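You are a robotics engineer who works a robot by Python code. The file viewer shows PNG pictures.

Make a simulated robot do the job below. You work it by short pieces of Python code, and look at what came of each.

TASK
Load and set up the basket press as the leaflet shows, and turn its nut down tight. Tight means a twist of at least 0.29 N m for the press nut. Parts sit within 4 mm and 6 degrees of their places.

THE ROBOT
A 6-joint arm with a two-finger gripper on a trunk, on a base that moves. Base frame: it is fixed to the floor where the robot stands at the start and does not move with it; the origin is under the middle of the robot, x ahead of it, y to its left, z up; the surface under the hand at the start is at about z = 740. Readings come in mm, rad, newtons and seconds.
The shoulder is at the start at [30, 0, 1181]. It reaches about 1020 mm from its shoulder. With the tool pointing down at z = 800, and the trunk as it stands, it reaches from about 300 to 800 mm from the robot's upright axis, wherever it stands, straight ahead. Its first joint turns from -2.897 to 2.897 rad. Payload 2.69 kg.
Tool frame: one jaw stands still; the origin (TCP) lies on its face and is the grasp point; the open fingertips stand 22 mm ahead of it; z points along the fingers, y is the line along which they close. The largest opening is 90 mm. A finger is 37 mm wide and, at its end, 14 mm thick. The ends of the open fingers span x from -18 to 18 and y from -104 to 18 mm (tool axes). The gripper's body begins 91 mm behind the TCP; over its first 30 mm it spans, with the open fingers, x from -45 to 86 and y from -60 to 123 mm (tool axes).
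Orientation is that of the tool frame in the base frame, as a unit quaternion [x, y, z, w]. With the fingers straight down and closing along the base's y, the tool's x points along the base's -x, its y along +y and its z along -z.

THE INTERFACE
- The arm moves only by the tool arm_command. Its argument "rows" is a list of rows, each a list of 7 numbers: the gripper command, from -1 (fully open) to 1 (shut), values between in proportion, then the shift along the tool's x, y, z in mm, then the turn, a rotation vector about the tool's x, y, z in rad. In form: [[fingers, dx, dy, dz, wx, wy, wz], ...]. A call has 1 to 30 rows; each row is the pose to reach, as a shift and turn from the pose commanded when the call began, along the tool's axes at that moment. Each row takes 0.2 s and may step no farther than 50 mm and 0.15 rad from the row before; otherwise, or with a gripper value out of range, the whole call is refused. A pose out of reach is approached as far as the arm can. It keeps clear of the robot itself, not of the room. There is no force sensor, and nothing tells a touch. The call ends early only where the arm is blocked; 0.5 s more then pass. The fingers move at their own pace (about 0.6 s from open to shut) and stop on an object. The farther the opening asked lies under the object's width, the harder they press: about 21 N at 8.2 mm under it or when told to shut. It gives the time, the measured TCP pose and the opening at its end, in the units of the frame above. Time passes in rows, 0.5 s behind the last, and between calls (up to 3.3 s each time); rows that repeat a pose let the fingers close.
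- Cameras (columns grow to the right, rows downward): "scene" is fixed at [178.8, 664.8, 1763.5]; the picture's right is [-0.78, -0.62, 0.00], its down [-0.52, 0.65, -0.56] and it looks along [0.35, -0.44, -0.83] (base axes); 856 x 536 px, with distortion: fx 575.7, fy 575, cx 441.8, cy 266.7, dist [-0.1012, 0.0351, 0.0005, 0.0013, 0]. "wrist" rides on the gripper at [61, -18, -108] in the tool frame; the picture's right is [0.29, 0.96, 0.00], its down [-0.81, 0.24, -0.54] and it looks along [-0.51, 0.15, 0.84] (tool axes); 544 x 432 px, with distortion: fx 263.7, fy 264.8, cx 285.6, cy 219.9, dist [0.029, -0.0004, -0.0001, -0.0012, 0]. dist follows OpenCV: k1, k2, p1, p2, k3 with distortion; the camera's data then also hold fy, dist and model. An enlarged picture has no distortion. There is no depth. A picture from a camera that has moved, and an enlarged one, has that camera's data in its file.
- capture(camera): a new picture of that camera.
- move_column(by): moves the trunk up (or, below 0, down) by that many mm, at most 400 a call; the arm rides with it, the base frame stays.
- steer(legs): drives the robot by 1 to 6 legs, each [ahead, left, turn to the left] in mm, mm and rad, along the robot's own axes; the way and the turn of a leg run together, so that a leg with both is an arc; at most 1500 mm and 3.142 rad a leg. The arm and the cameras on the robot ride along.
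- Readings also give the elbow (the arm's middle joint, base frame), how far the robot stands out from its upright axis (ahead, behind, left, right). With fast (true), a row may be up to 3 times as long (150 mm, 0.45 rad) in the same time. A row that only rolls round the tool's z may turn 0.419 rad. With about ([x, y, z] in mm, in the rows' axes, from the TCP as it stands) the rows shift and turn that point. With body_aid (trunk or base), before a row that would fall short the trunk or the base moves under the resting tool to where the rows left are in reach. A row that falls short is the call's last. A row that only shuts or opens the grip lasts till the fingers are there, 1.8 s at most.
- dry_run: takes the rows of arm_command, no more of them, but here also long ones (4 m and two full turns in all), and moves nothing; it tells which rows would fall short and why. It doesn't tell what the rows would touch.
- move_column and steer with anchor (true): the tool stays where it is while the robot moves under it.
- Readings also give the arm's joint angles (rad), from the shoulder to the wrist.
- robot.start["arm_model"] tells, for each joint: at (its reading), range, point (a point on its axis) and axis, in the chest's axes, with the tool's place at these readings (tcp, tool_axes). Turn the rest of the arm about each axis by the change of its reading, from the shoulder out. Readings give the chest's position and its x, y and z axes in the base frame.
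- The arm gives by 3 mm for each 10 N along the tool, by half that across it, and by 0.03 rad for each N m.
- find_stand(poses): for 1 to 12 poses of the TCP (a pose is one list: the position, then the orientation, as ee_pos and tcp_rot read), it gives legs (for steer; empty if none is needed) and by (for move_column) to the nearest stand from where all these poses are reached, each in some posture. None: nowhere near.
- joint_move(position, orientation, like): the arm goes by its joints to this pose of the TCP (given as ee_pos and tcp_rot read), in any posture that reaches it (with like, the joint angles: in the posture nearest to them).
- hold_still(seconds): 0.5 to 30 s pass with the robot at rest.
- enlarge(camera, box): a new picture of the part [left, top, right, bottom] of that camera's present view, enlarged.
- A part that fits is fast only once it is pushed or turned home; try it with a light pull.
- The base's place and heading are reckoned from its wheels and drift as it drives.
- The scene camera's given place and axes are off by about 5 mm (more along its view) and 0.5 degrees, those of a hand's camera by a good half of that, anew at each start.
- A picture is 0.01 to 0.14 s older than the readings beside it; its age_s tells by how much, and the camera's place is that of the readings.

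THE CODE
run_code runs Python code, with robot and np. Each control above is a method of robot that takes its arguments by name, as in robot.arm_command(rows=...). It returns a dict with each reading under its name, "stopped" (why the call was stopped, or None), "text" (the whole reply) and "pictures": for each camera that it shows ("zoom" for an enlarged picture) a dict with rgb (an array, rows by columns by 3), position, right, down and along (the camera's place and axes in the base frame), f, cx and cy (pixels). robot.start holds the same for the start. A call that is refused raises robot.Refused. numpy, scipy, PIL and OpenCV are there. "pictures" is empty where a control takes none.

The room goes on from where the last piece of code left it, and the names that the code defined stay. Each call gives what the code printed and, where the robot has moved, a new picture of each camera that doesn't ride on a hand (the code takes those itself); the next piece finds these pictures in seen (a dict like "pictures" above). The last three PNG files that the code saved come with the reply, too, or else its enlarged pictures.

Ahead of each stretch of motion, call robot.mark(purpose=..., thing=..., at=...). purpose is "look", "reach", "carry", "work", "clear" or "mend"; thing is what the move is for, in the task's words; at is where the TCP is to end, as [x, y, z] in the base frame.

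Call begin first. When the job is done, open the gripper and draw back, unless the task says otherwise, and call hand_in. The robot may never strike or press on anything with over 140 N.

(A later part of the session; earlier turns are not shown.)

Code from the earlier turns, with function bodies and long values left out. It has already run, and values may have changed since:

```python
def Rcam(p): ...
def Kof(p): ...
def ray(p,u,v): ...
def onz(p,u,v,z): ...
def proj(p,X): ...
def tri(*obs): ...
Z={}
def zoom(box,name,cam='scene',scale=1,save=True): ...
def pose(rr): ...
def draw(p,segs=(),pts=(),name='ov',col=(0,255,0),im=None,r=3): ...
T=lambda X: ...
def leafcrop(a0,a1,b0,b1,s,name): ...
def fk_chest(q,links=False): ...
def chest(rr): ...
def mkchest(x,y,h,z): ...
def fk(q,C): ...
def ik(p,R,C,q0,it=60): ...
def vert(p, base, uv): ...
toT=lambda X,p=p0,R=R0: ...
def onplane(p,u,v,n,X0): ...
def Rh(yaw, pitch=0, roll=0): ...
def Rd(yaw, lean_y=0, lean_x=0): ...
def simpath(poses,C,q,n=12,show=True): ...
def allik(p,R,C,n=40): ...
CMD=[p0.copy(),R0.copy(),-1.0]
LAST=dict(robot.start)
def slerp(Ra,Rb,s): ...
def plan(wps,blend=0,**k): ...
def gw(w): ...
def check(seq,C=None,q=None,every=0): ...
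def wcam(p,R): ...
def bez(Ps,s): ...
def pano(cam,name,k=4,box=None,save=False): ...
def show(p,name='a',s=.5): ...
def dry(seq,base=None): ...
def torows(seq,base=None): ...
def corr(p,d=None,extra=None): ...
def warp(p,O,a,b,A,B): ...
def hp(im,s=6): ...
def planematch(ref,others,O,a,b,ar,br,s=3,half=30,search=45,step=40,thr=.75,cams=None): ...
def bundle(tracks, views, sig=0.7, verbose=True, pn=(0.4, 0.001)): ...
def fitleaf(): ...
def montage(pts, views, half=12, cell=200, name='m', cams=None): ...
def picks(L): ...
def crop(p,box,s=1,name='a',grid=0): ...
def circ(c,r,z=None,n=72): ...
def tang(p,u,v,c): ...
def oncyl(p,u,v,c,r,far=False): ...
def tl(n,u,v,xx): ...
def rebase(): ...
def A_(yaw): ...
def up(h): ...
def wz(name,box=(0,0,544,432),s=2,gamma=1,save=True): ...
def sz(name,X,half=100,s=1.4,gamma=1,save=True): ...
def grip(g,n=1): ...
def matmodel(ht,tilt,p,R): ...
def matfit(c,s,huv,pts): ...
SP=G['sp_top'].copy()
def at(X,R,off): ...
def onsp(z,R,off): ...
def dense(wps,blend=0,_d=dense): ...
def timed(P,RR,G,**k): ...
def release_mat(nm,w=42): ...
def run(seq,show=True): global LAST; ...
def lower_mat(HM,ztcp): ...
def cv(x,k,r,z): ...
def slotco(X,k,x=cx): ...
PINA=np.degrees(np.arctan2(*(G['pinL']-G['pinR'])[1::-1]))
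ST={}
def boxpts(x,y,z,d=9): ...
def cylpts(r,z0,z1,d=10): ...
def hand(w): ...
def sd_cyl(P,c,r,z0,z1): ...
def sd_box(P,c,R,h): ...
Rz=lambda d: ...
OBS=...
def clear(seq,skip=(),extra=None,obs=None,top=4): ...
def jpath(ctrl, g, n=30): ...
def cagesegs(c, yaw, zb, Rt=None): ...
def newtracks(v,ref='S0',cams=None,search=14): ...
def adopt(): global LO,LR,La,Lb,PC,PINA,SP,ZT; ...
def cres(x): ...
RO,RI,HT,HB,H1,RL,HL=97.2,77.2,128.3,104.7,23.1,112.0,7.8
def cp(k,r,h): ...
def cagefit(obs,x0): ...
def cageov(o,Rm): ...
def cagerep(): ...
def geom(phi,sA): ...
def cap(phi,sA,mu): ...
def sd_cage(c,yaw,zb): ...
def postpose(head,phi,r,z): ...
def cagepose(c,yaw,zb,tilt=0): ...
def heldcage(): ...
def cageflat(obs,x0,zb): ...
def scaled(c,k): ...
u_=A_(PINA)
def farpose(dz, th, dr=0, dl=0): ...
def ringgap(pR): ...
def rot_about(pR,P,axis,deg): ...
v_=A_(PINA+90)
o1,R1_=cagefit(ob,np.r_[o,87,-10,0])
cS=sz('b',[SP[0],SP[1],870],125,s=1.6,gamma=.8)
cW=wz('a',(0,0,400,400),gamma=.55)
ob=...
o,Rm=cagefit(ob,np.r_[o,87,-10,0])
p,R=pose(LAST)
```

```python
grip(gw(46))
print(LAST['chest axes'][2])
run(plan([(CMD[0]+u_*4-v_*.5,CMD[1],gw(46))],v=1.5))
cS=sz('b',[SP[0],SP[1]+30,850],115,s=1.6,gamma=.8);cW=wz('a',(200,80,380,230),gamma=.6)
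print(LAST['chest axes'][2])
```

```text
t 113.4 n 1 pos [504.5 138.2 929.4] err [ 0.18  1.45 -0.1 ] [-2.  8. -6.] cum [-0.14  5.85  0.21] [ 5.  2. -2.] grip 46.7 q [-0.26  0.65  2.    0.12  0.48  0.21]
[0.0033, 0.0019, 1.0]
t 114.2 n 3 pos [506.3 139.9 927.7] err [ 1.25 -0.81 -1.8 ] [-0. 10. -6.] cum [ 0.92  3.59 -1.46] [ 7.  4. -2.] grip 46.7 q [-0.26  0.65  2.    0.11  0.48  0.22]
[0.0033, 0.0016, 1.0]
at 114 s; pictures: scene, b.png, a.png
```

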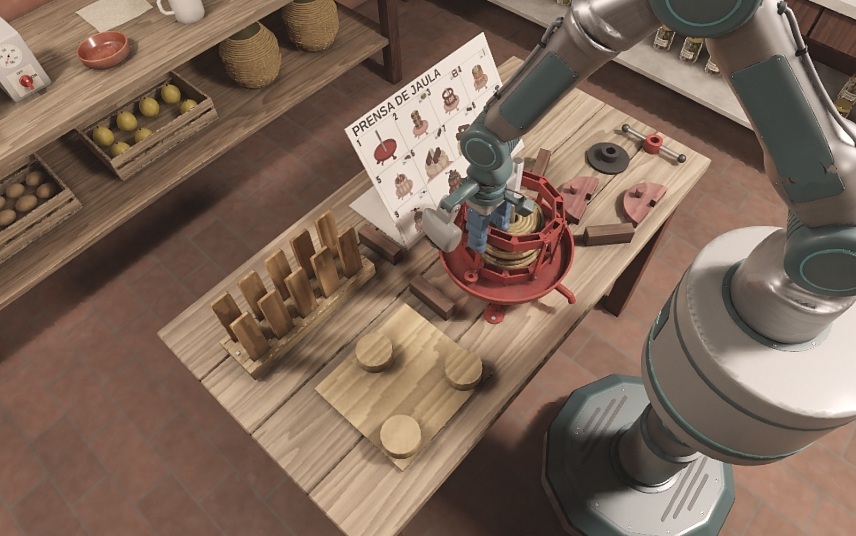

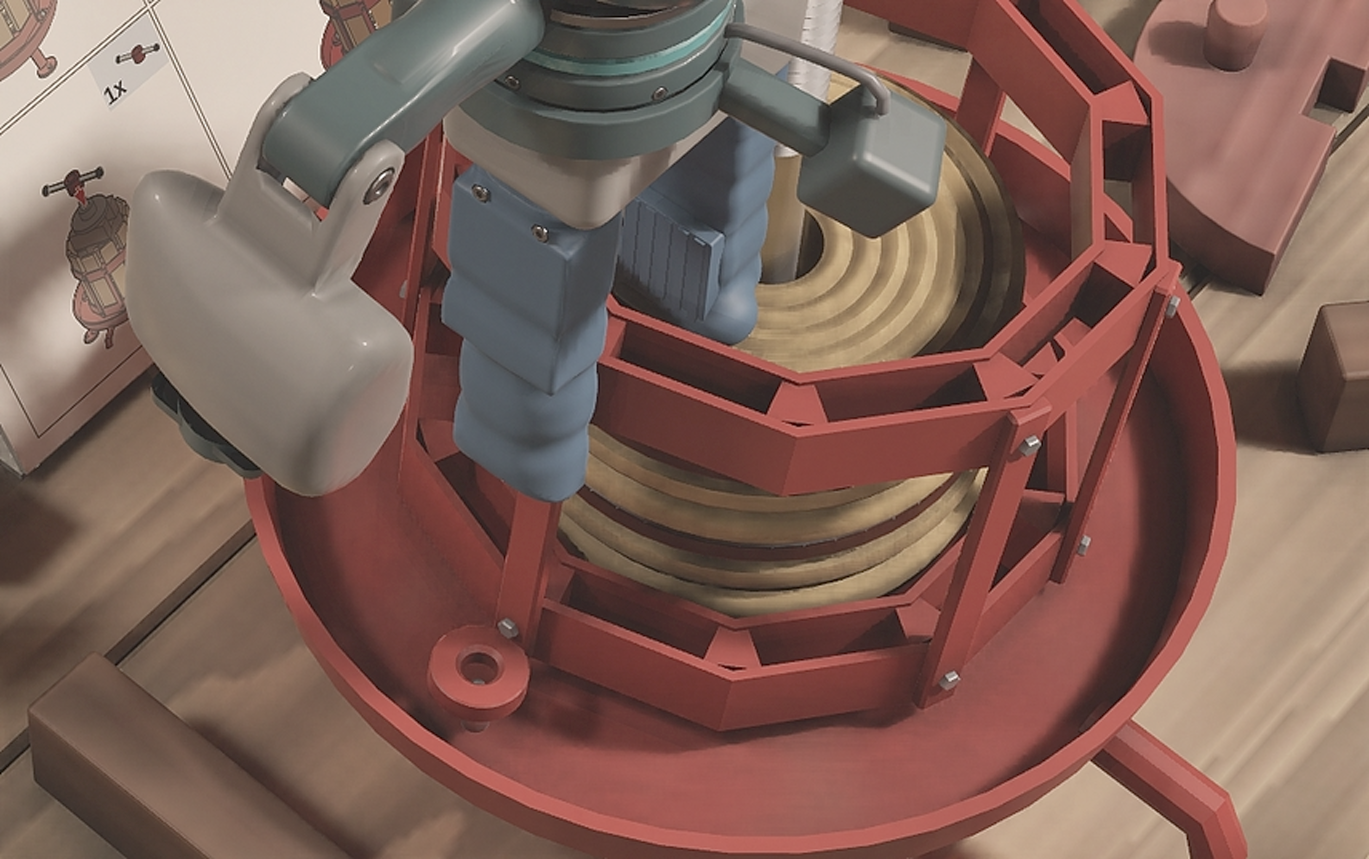

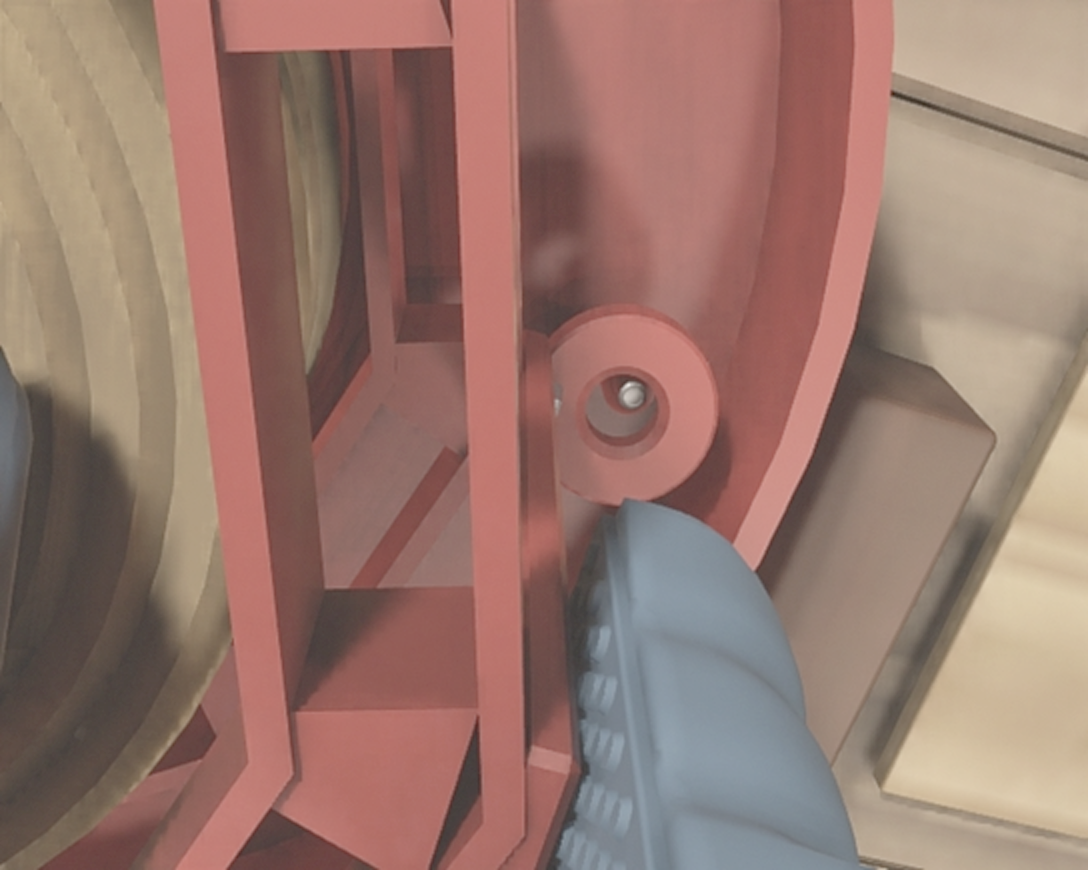

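```python
run(plan([(CMD[0]+u_*2+v_*1.2,CMD[1],gw(46)),(CMD[0]+u_*15+v_*1.2+up(2),Rd(PINA),gw(46))],vstart=2,dstart=5,v=8))
cS=sz('b',[SP[0],SP[1]+10,860],120,s=1.6,gamma=.8);cW=wz('a',(200,60,380,210),gamma=.6)
draw(cS,cagesegs(SP,PINA,801.3),name='c');
```

```text
t 116.2 n 5 pos [503.7 152.2 930.4] err [-1.   -3.56 -1.1 ] [-8.  8. -3.] cum [-1.41  0.83 -0.65] [-1.  2.  1.] grip 46.7 q [-0.31  0.66  1.97 -0.01  0.52  0.38]
at 116 s; pictures: scene, b.png, a.png, c.png
```

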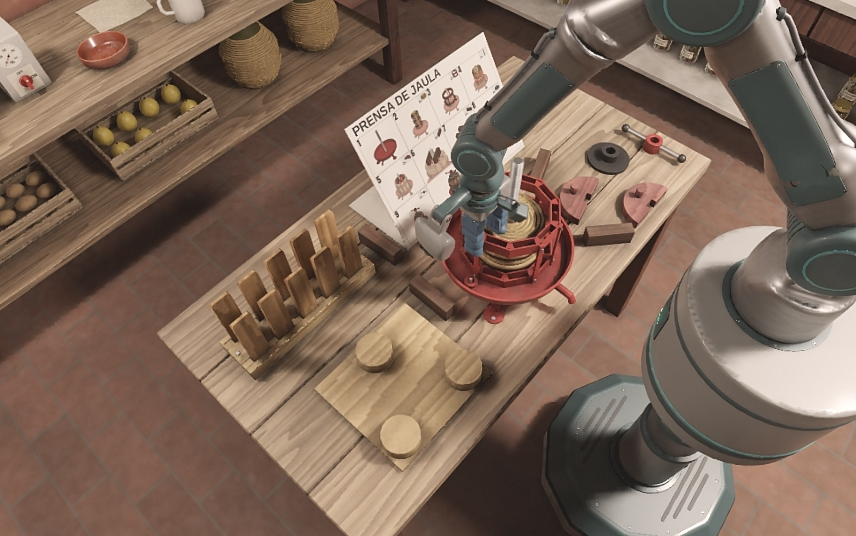

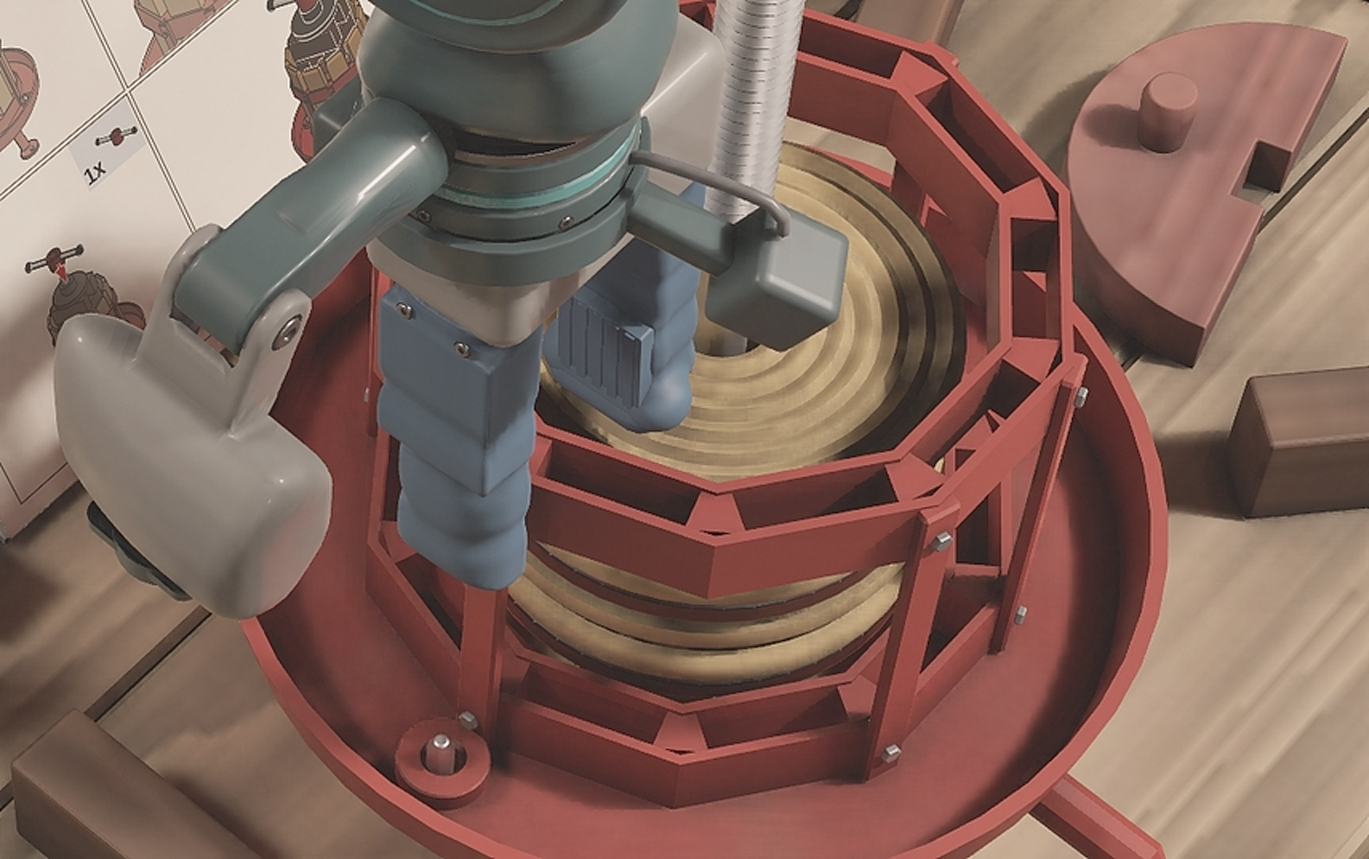

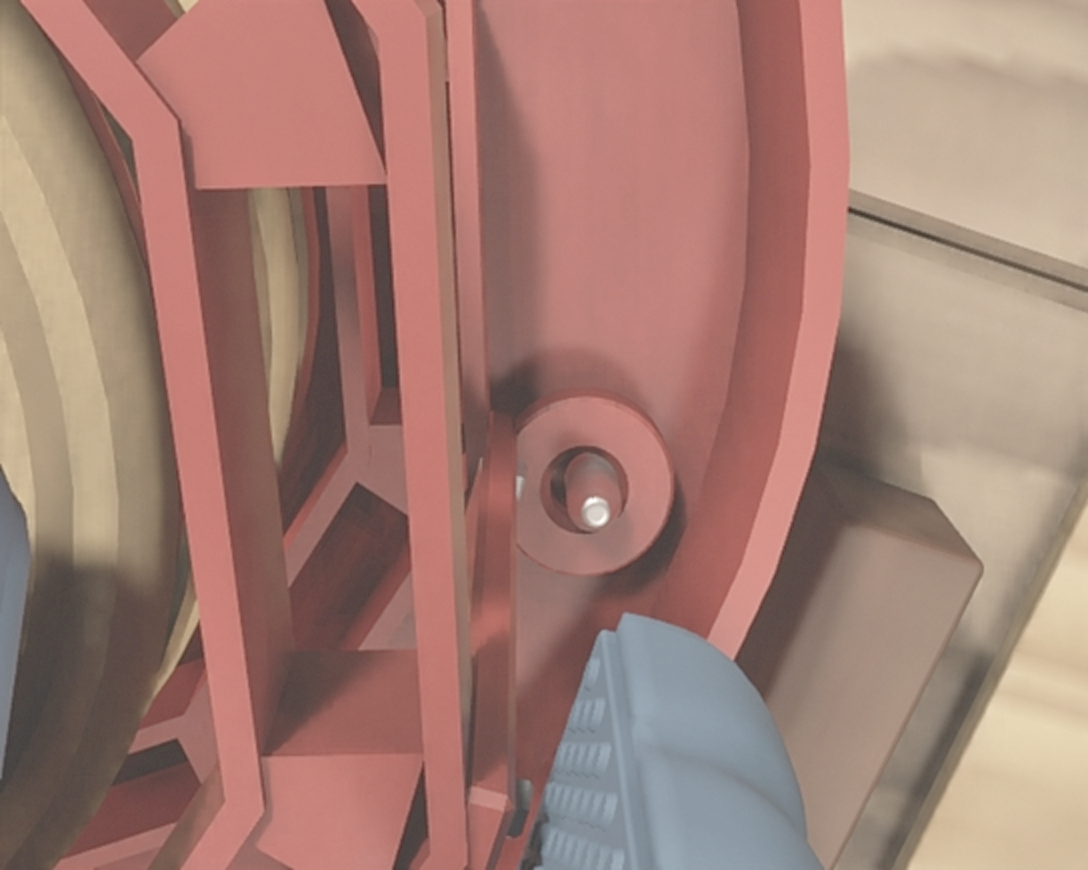

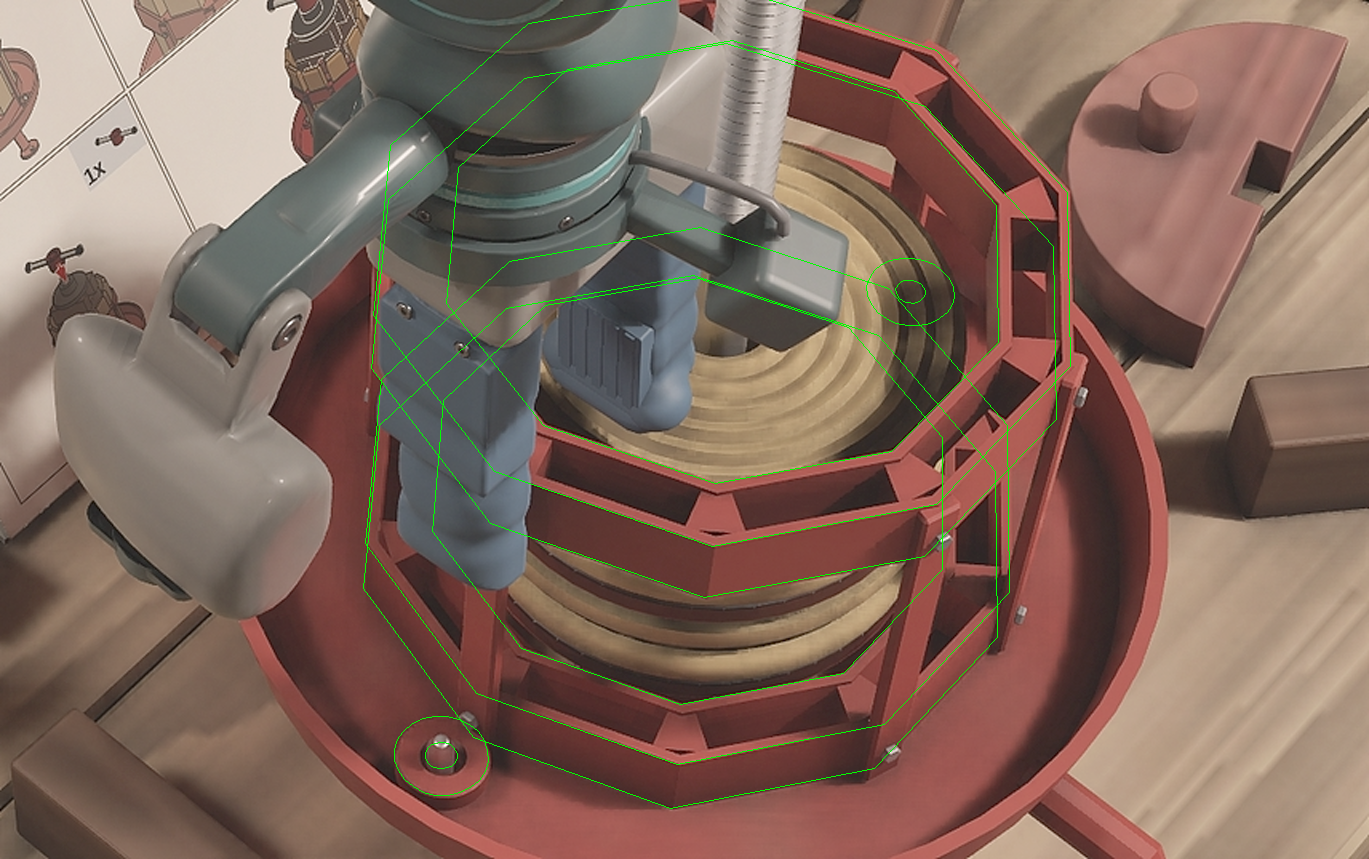

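```python
import inspect, time
z=zoom((150,60,756,440),'a','scene',1.6)
leafcrop(0,425,0,302,3.2,'b')
c=wz('c')
```

```text
at 116 s; pictures: a.png, b.png, c.png
```

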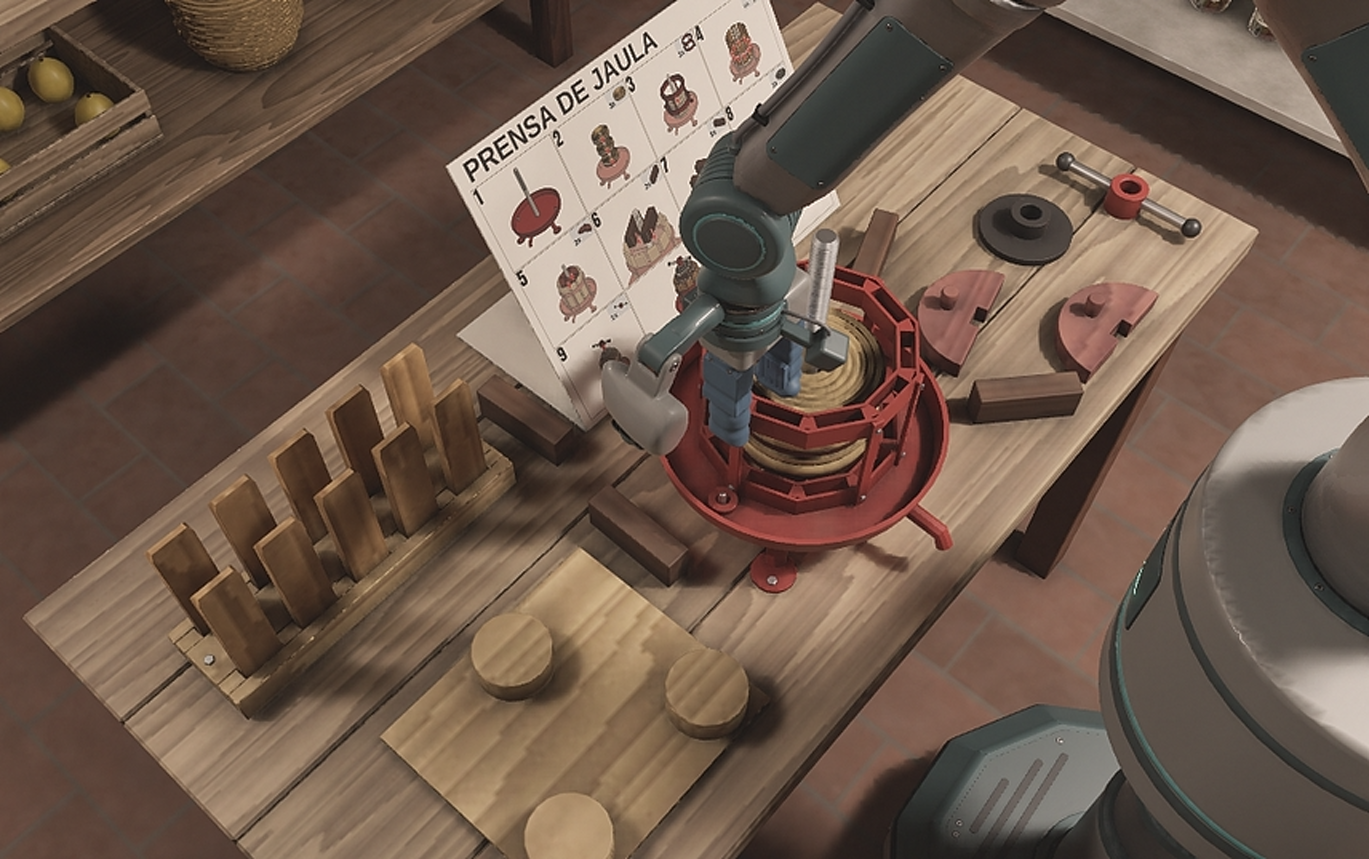

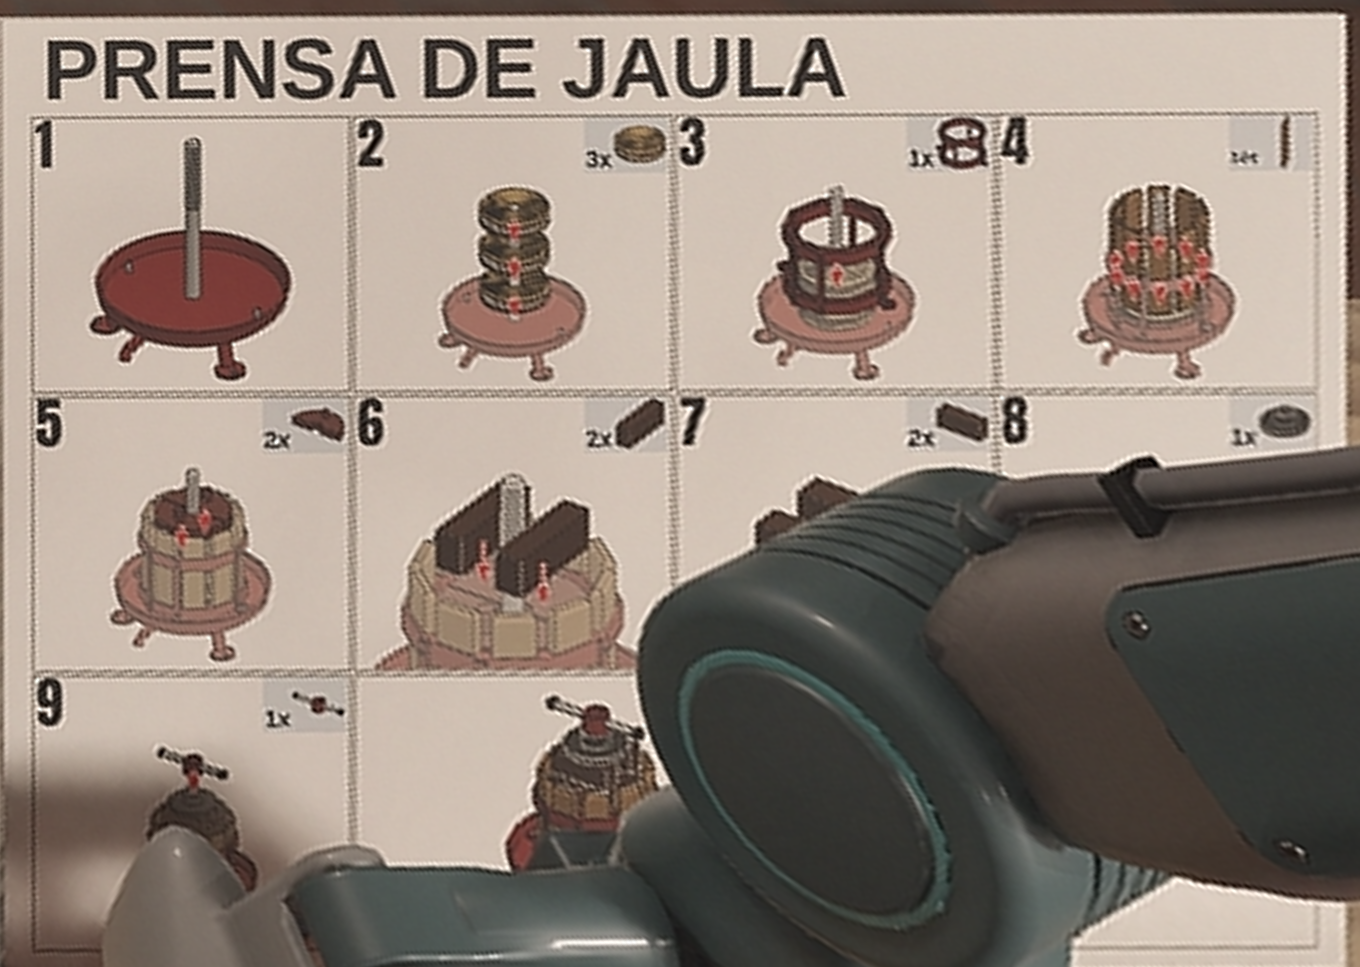

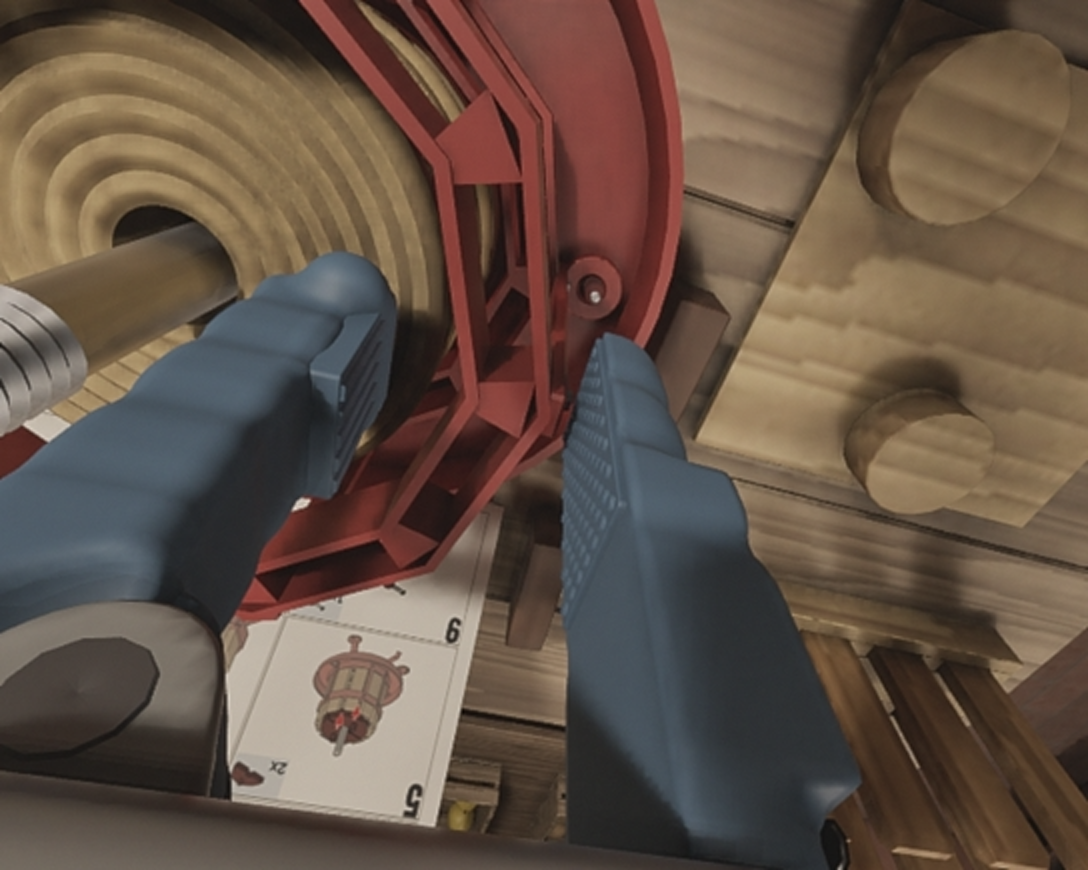

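```python
c=wz('a',(160,20,340,260),2.2,gamma=.75)
print(c['rgb'].shape)
c2=wz('b',(100,180,300,330),2.2,gamma=.7)
c3=wz('c',(0,0,250,200),2.2,gamma=.8)
```

```text
(957, 1196, 3)
at 116 s; pictures: a.png, b.png, c.png
```

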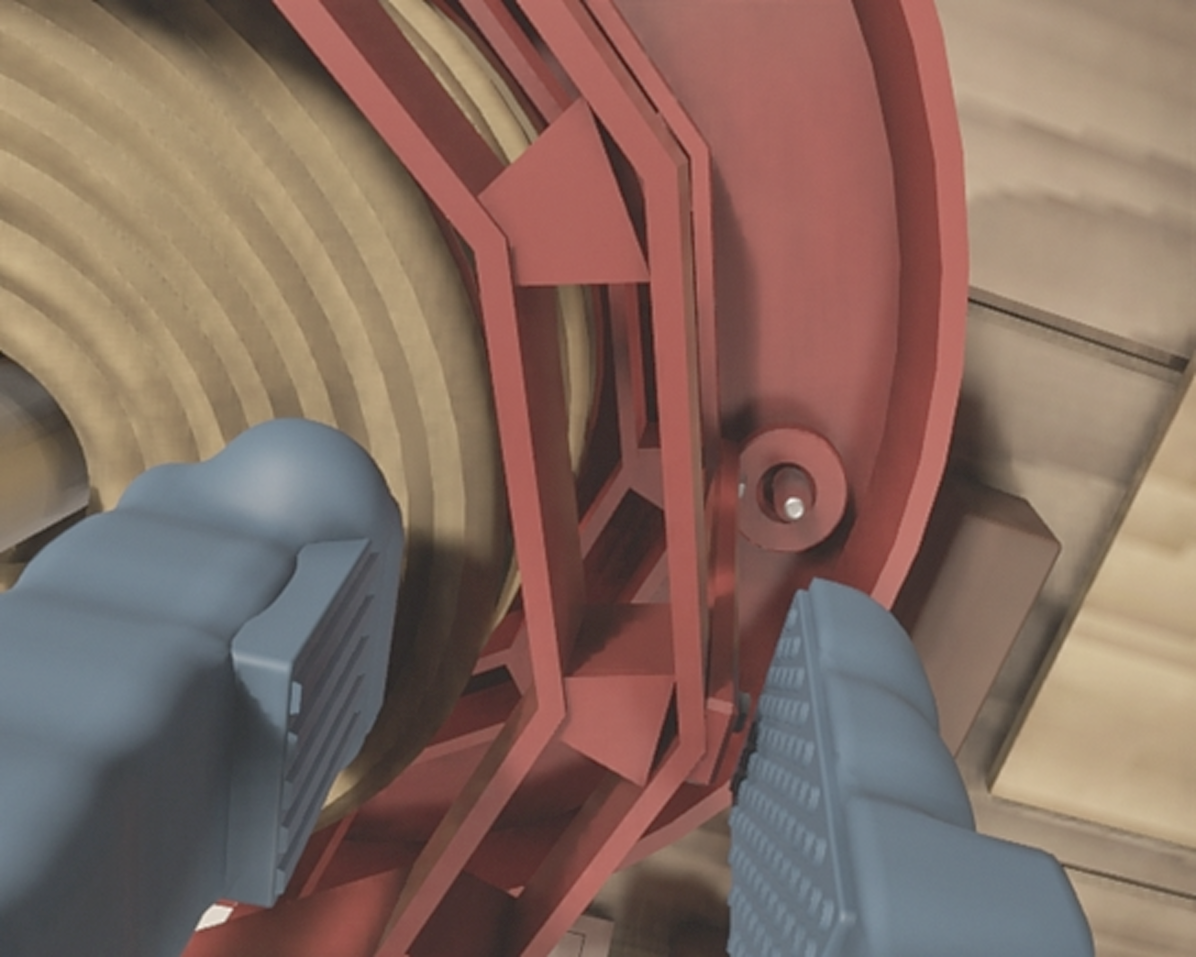

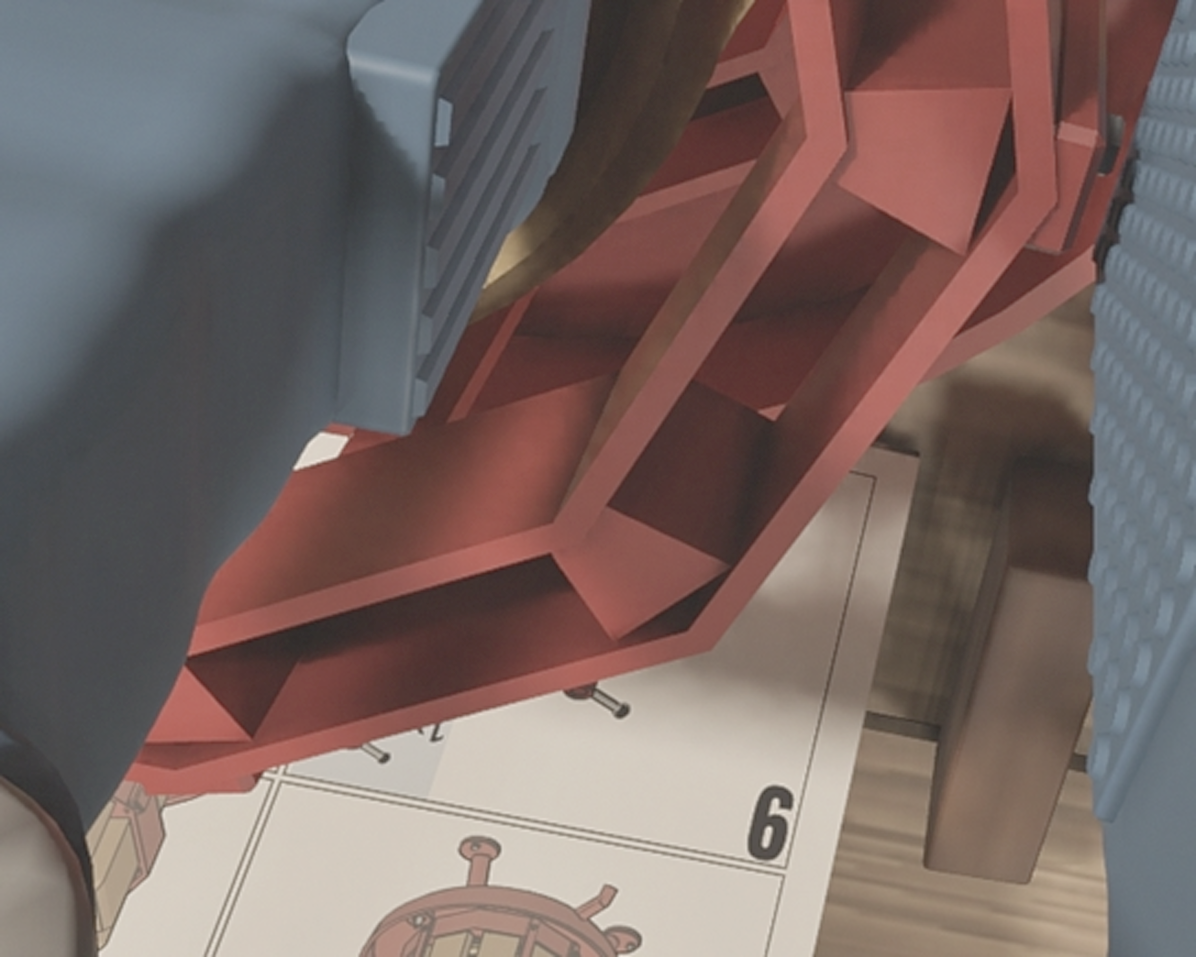

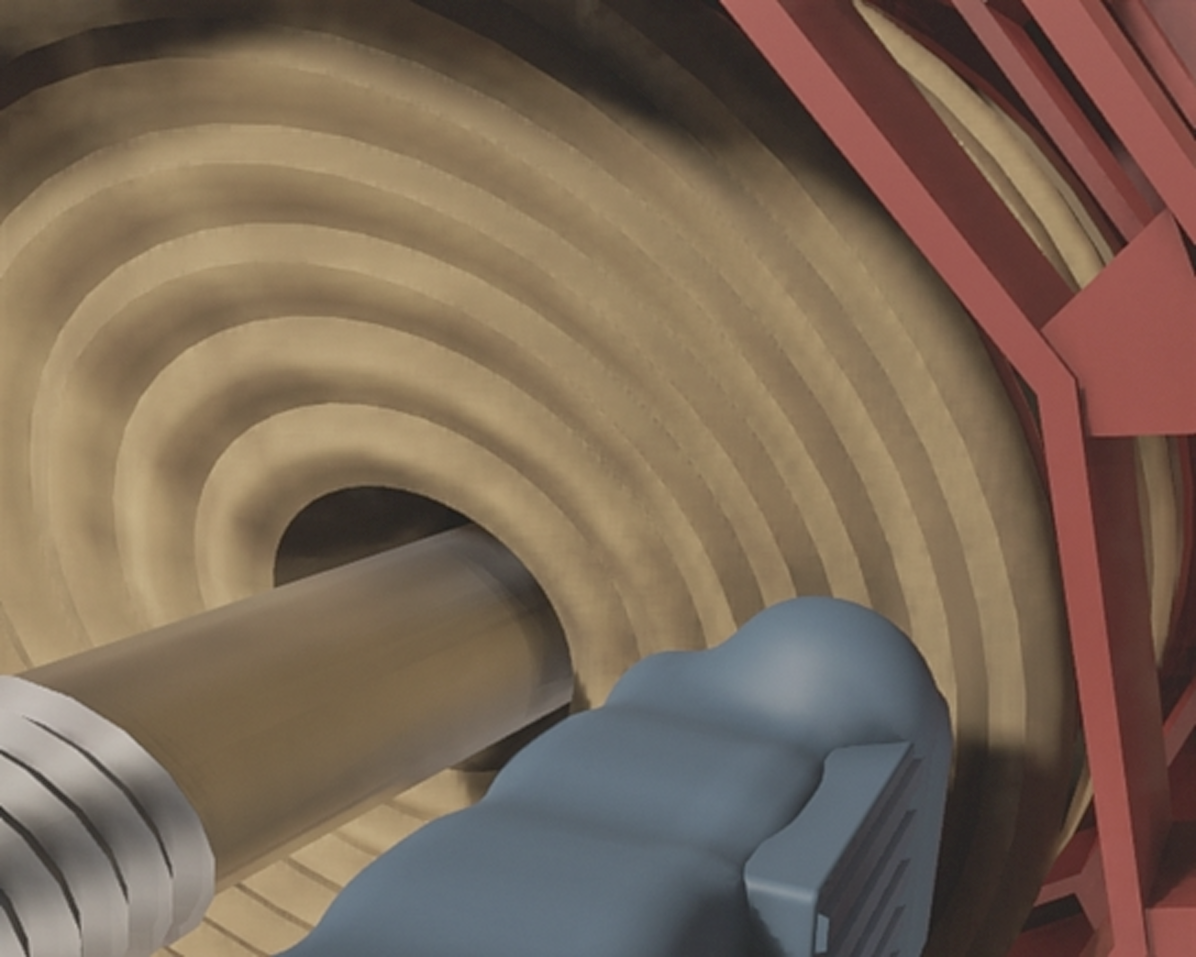

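```python
cA=sz('a',(760,490,850),85,1.5,gamma=.8)
cB=sz('b',(750,310,850),85,1.5,gamma=.8)
Z['stA']=cA;Z['stB']=cB
print(ST)
```

```text
{'F1': array([718.78, 273.06, 911.11]), 'F2': array([723.55, 334.5 , 909.89]), 'F3': array([726.78, 396.07, 909.64]), 'F4': array([730.84, 458.06, 909.34]), 'F5': array([733.6 , 519.62, 910.57]), 'B1': array([778.84, 269.7 , 910.52]), 'B2': array([783.17, 331.06, 909.51]), 'B3': array([786.69, 392.66, 909.59]), 'B4': array([790.09, 454.09, 909.36]), 'B5': array([793.61, 515.74, 910.05])}
at 116 s; pictures: a.png, b.png
```

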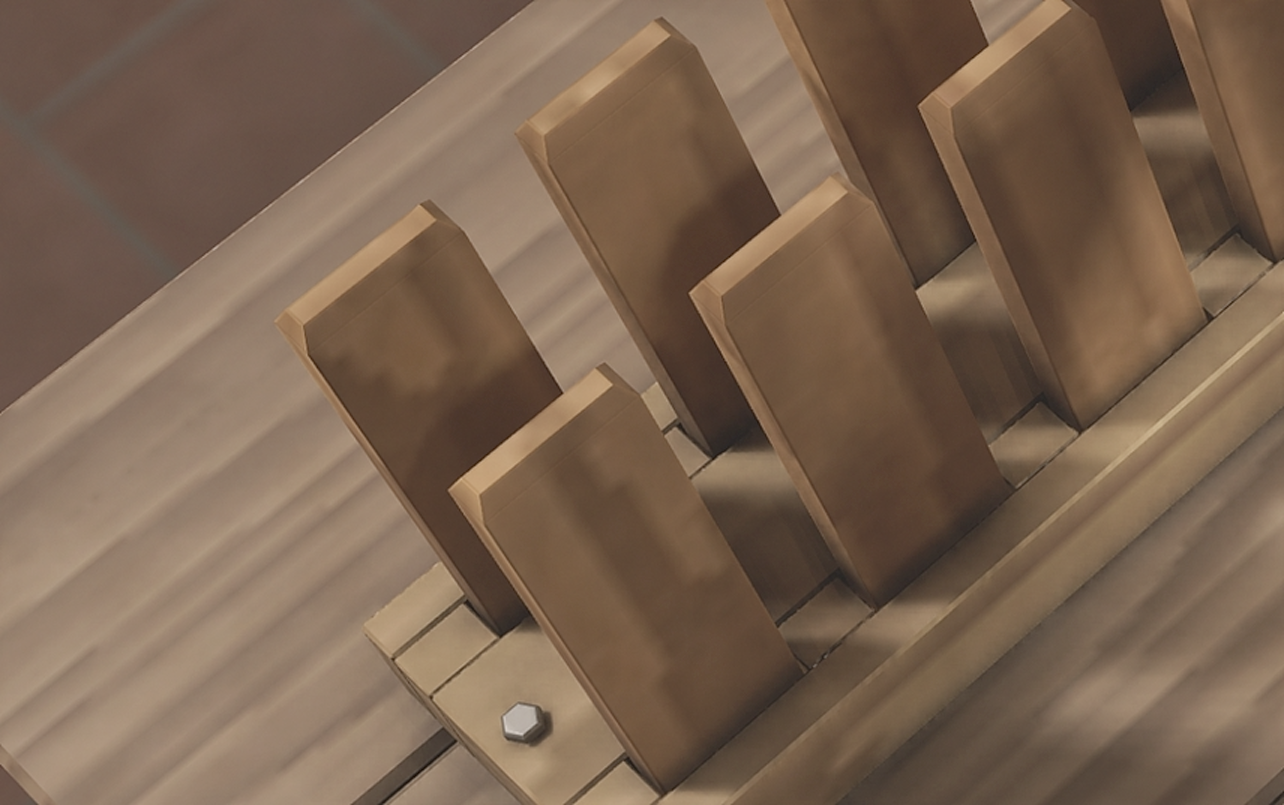

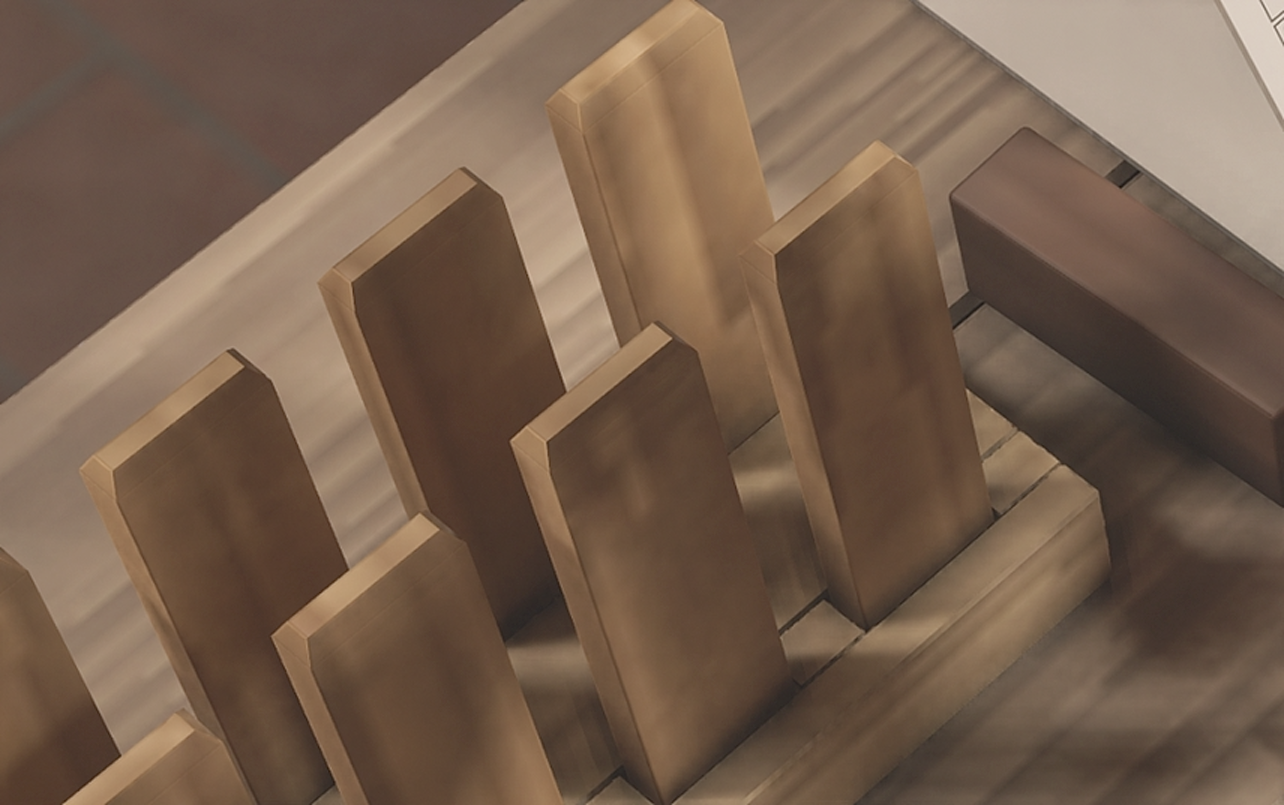

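```python
c1=sz('a',ST['F5']+[0,0,-4],26,1.4,gamma=.8);Z['t5']=c1
c2=sz('b',ST['B2']+[0,0,-4],26,1.4,gamma=.8);Z['tB2']=c2
c3=sz('c',(734,520,774),36,1.4,gamma=.6);Z['f5']=c3
```

```text
at 116 s; pictures: a.png, b.png, c.png
```

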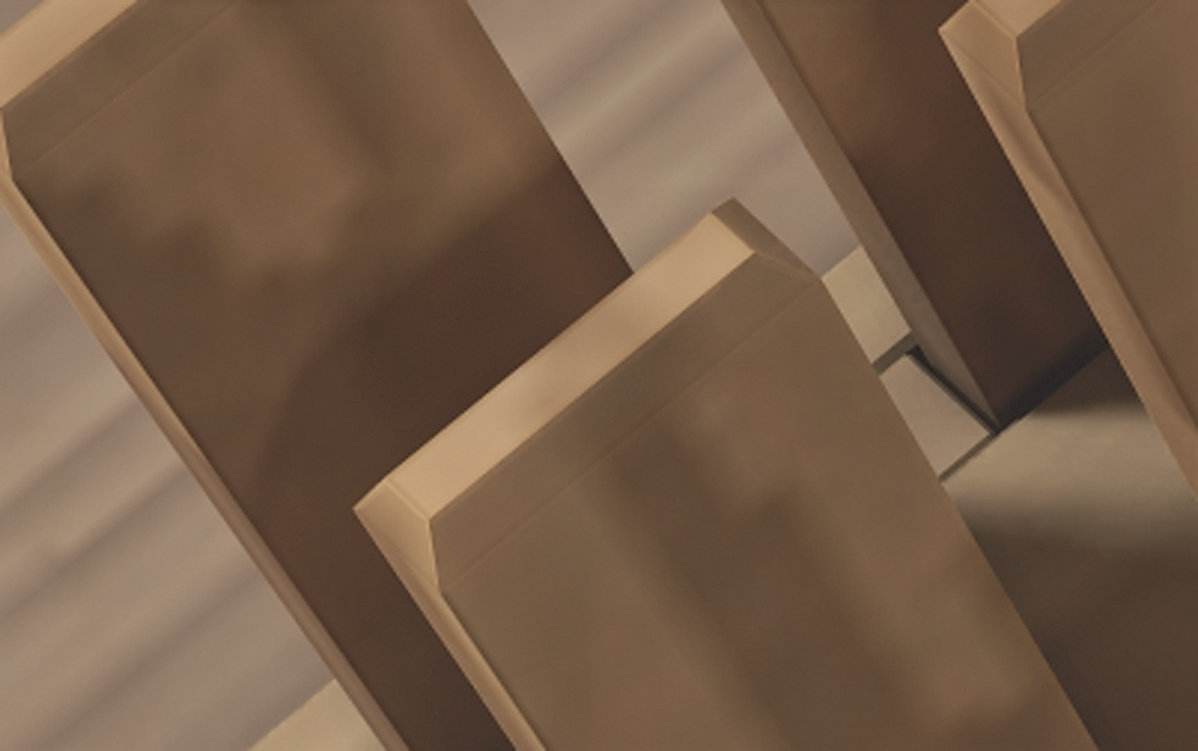

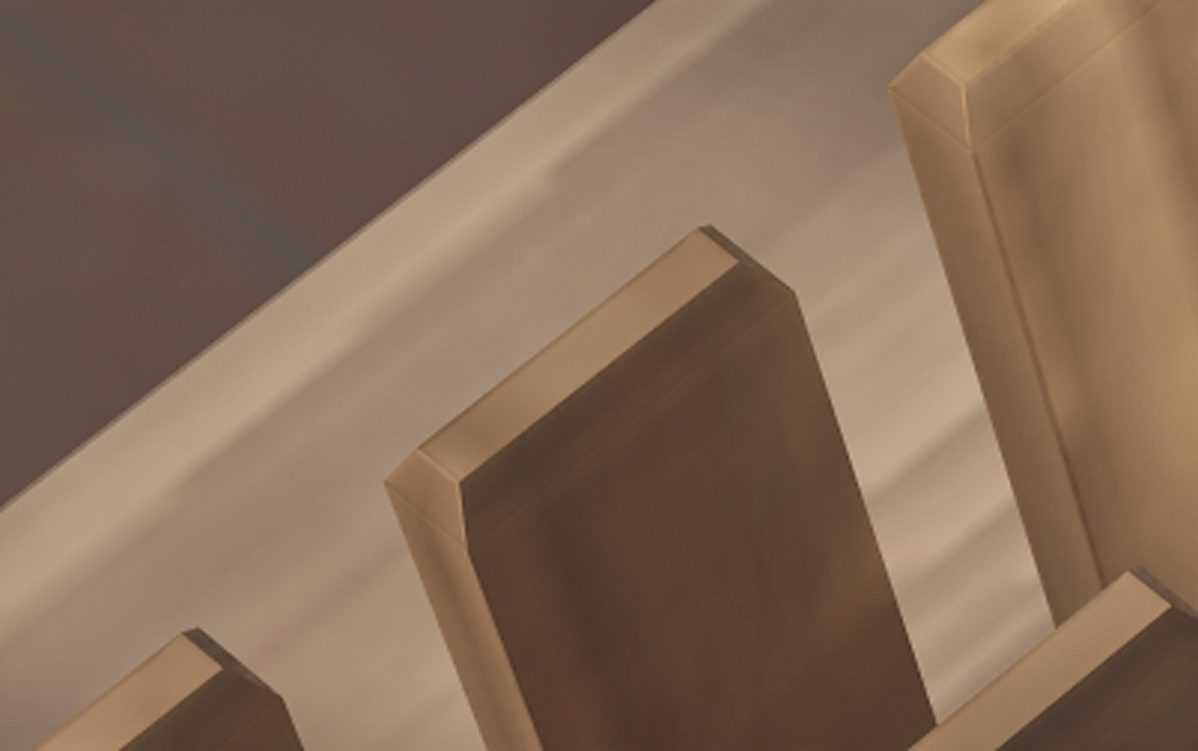

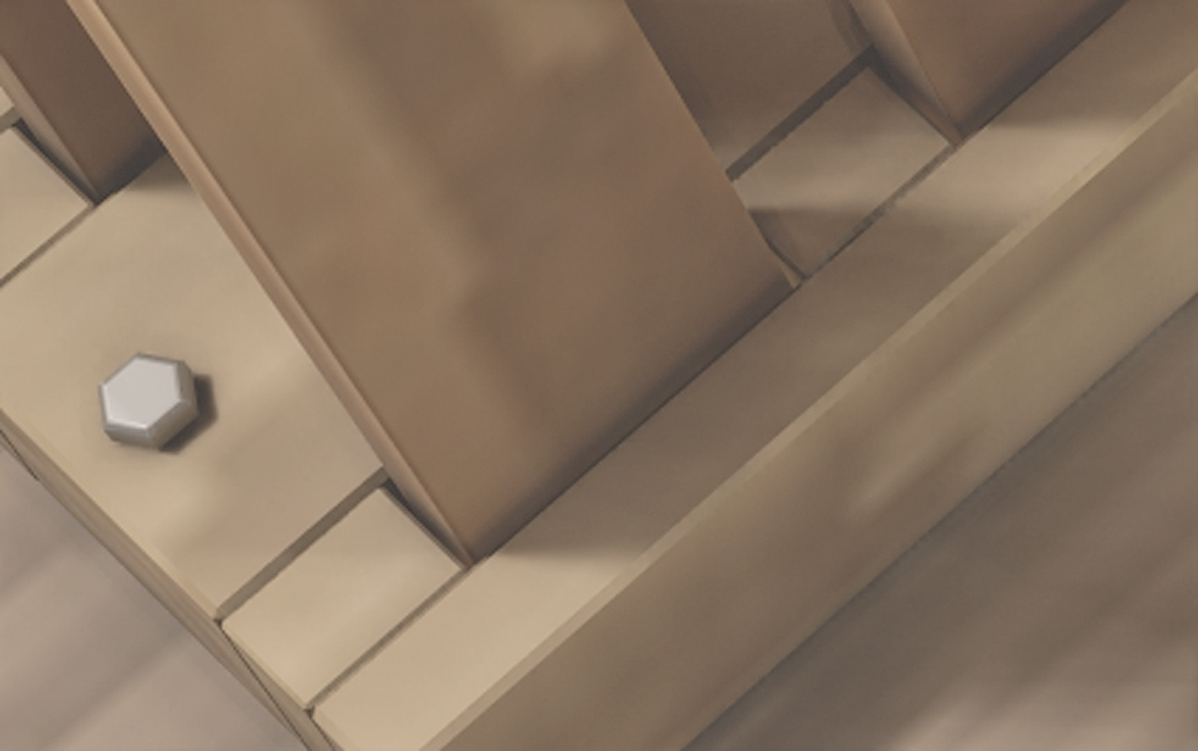

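```python
from scipy.optimize import least_squares
obsE={'F5':(Z['t5'],[(388,479),(713,211),(756,251),(430,519),(354,510),(734,198),(821,276),(440,592)]),
'B2':(Z['tB2'],[(418,447),(697,226),(739,261),(460,483),(385,482),(711,225),(795,291),(469,549)])}
def endpts(c,yaw,W,T_,w,t,h):
    P=[(t,w,0),(t,-w,0),(-t,-w,0),(-t,w,0),(T_,W,-h),(T_,-W,-h),(-T_,-W,-h),(-T_,W,-h)]
    return np.array(P)*[.5,.5,1]@Rz(yaw).T+c
def f(x):
    r=[]
    for i,(k,(c,uv)) in enumerate(obsE.items()):
        r.append((proj(c,endpts(np.r_[x[5+3*i:7+3*i],910],x[7+3*i],*x[:5]))-uv).ravel())
    return np.concatenate(r)
o=least_squares(f,[40,10,34,5,6,734,520,-3.4,783,331,-3.4]);print(o.x,np.abs(o.fun).max())
cf=Z['f5']
for uv in [(470,568),(800,284),(385,480),(222,622),(312,710),(960,145),(872,60)]:print(onz(cf,*uv,774))
```

```text
[ 39.92  11.8   34.03   5.92   4.95 734.   521.17  -3.03 783.47 332.12  -3.03] 1.5515754772741275
[728.47 542.32 774.  ]
[725.89 501.11 774.  ]
[742.34 541.2  774.  ]
[743.35 561.31 774.  ]
[729.2  562.02 774.  ]
[724.71 480.57 774.  ]
[738.88 479.53 774.  ]
at 116 s; pictures: none, as the robot has not moved
```

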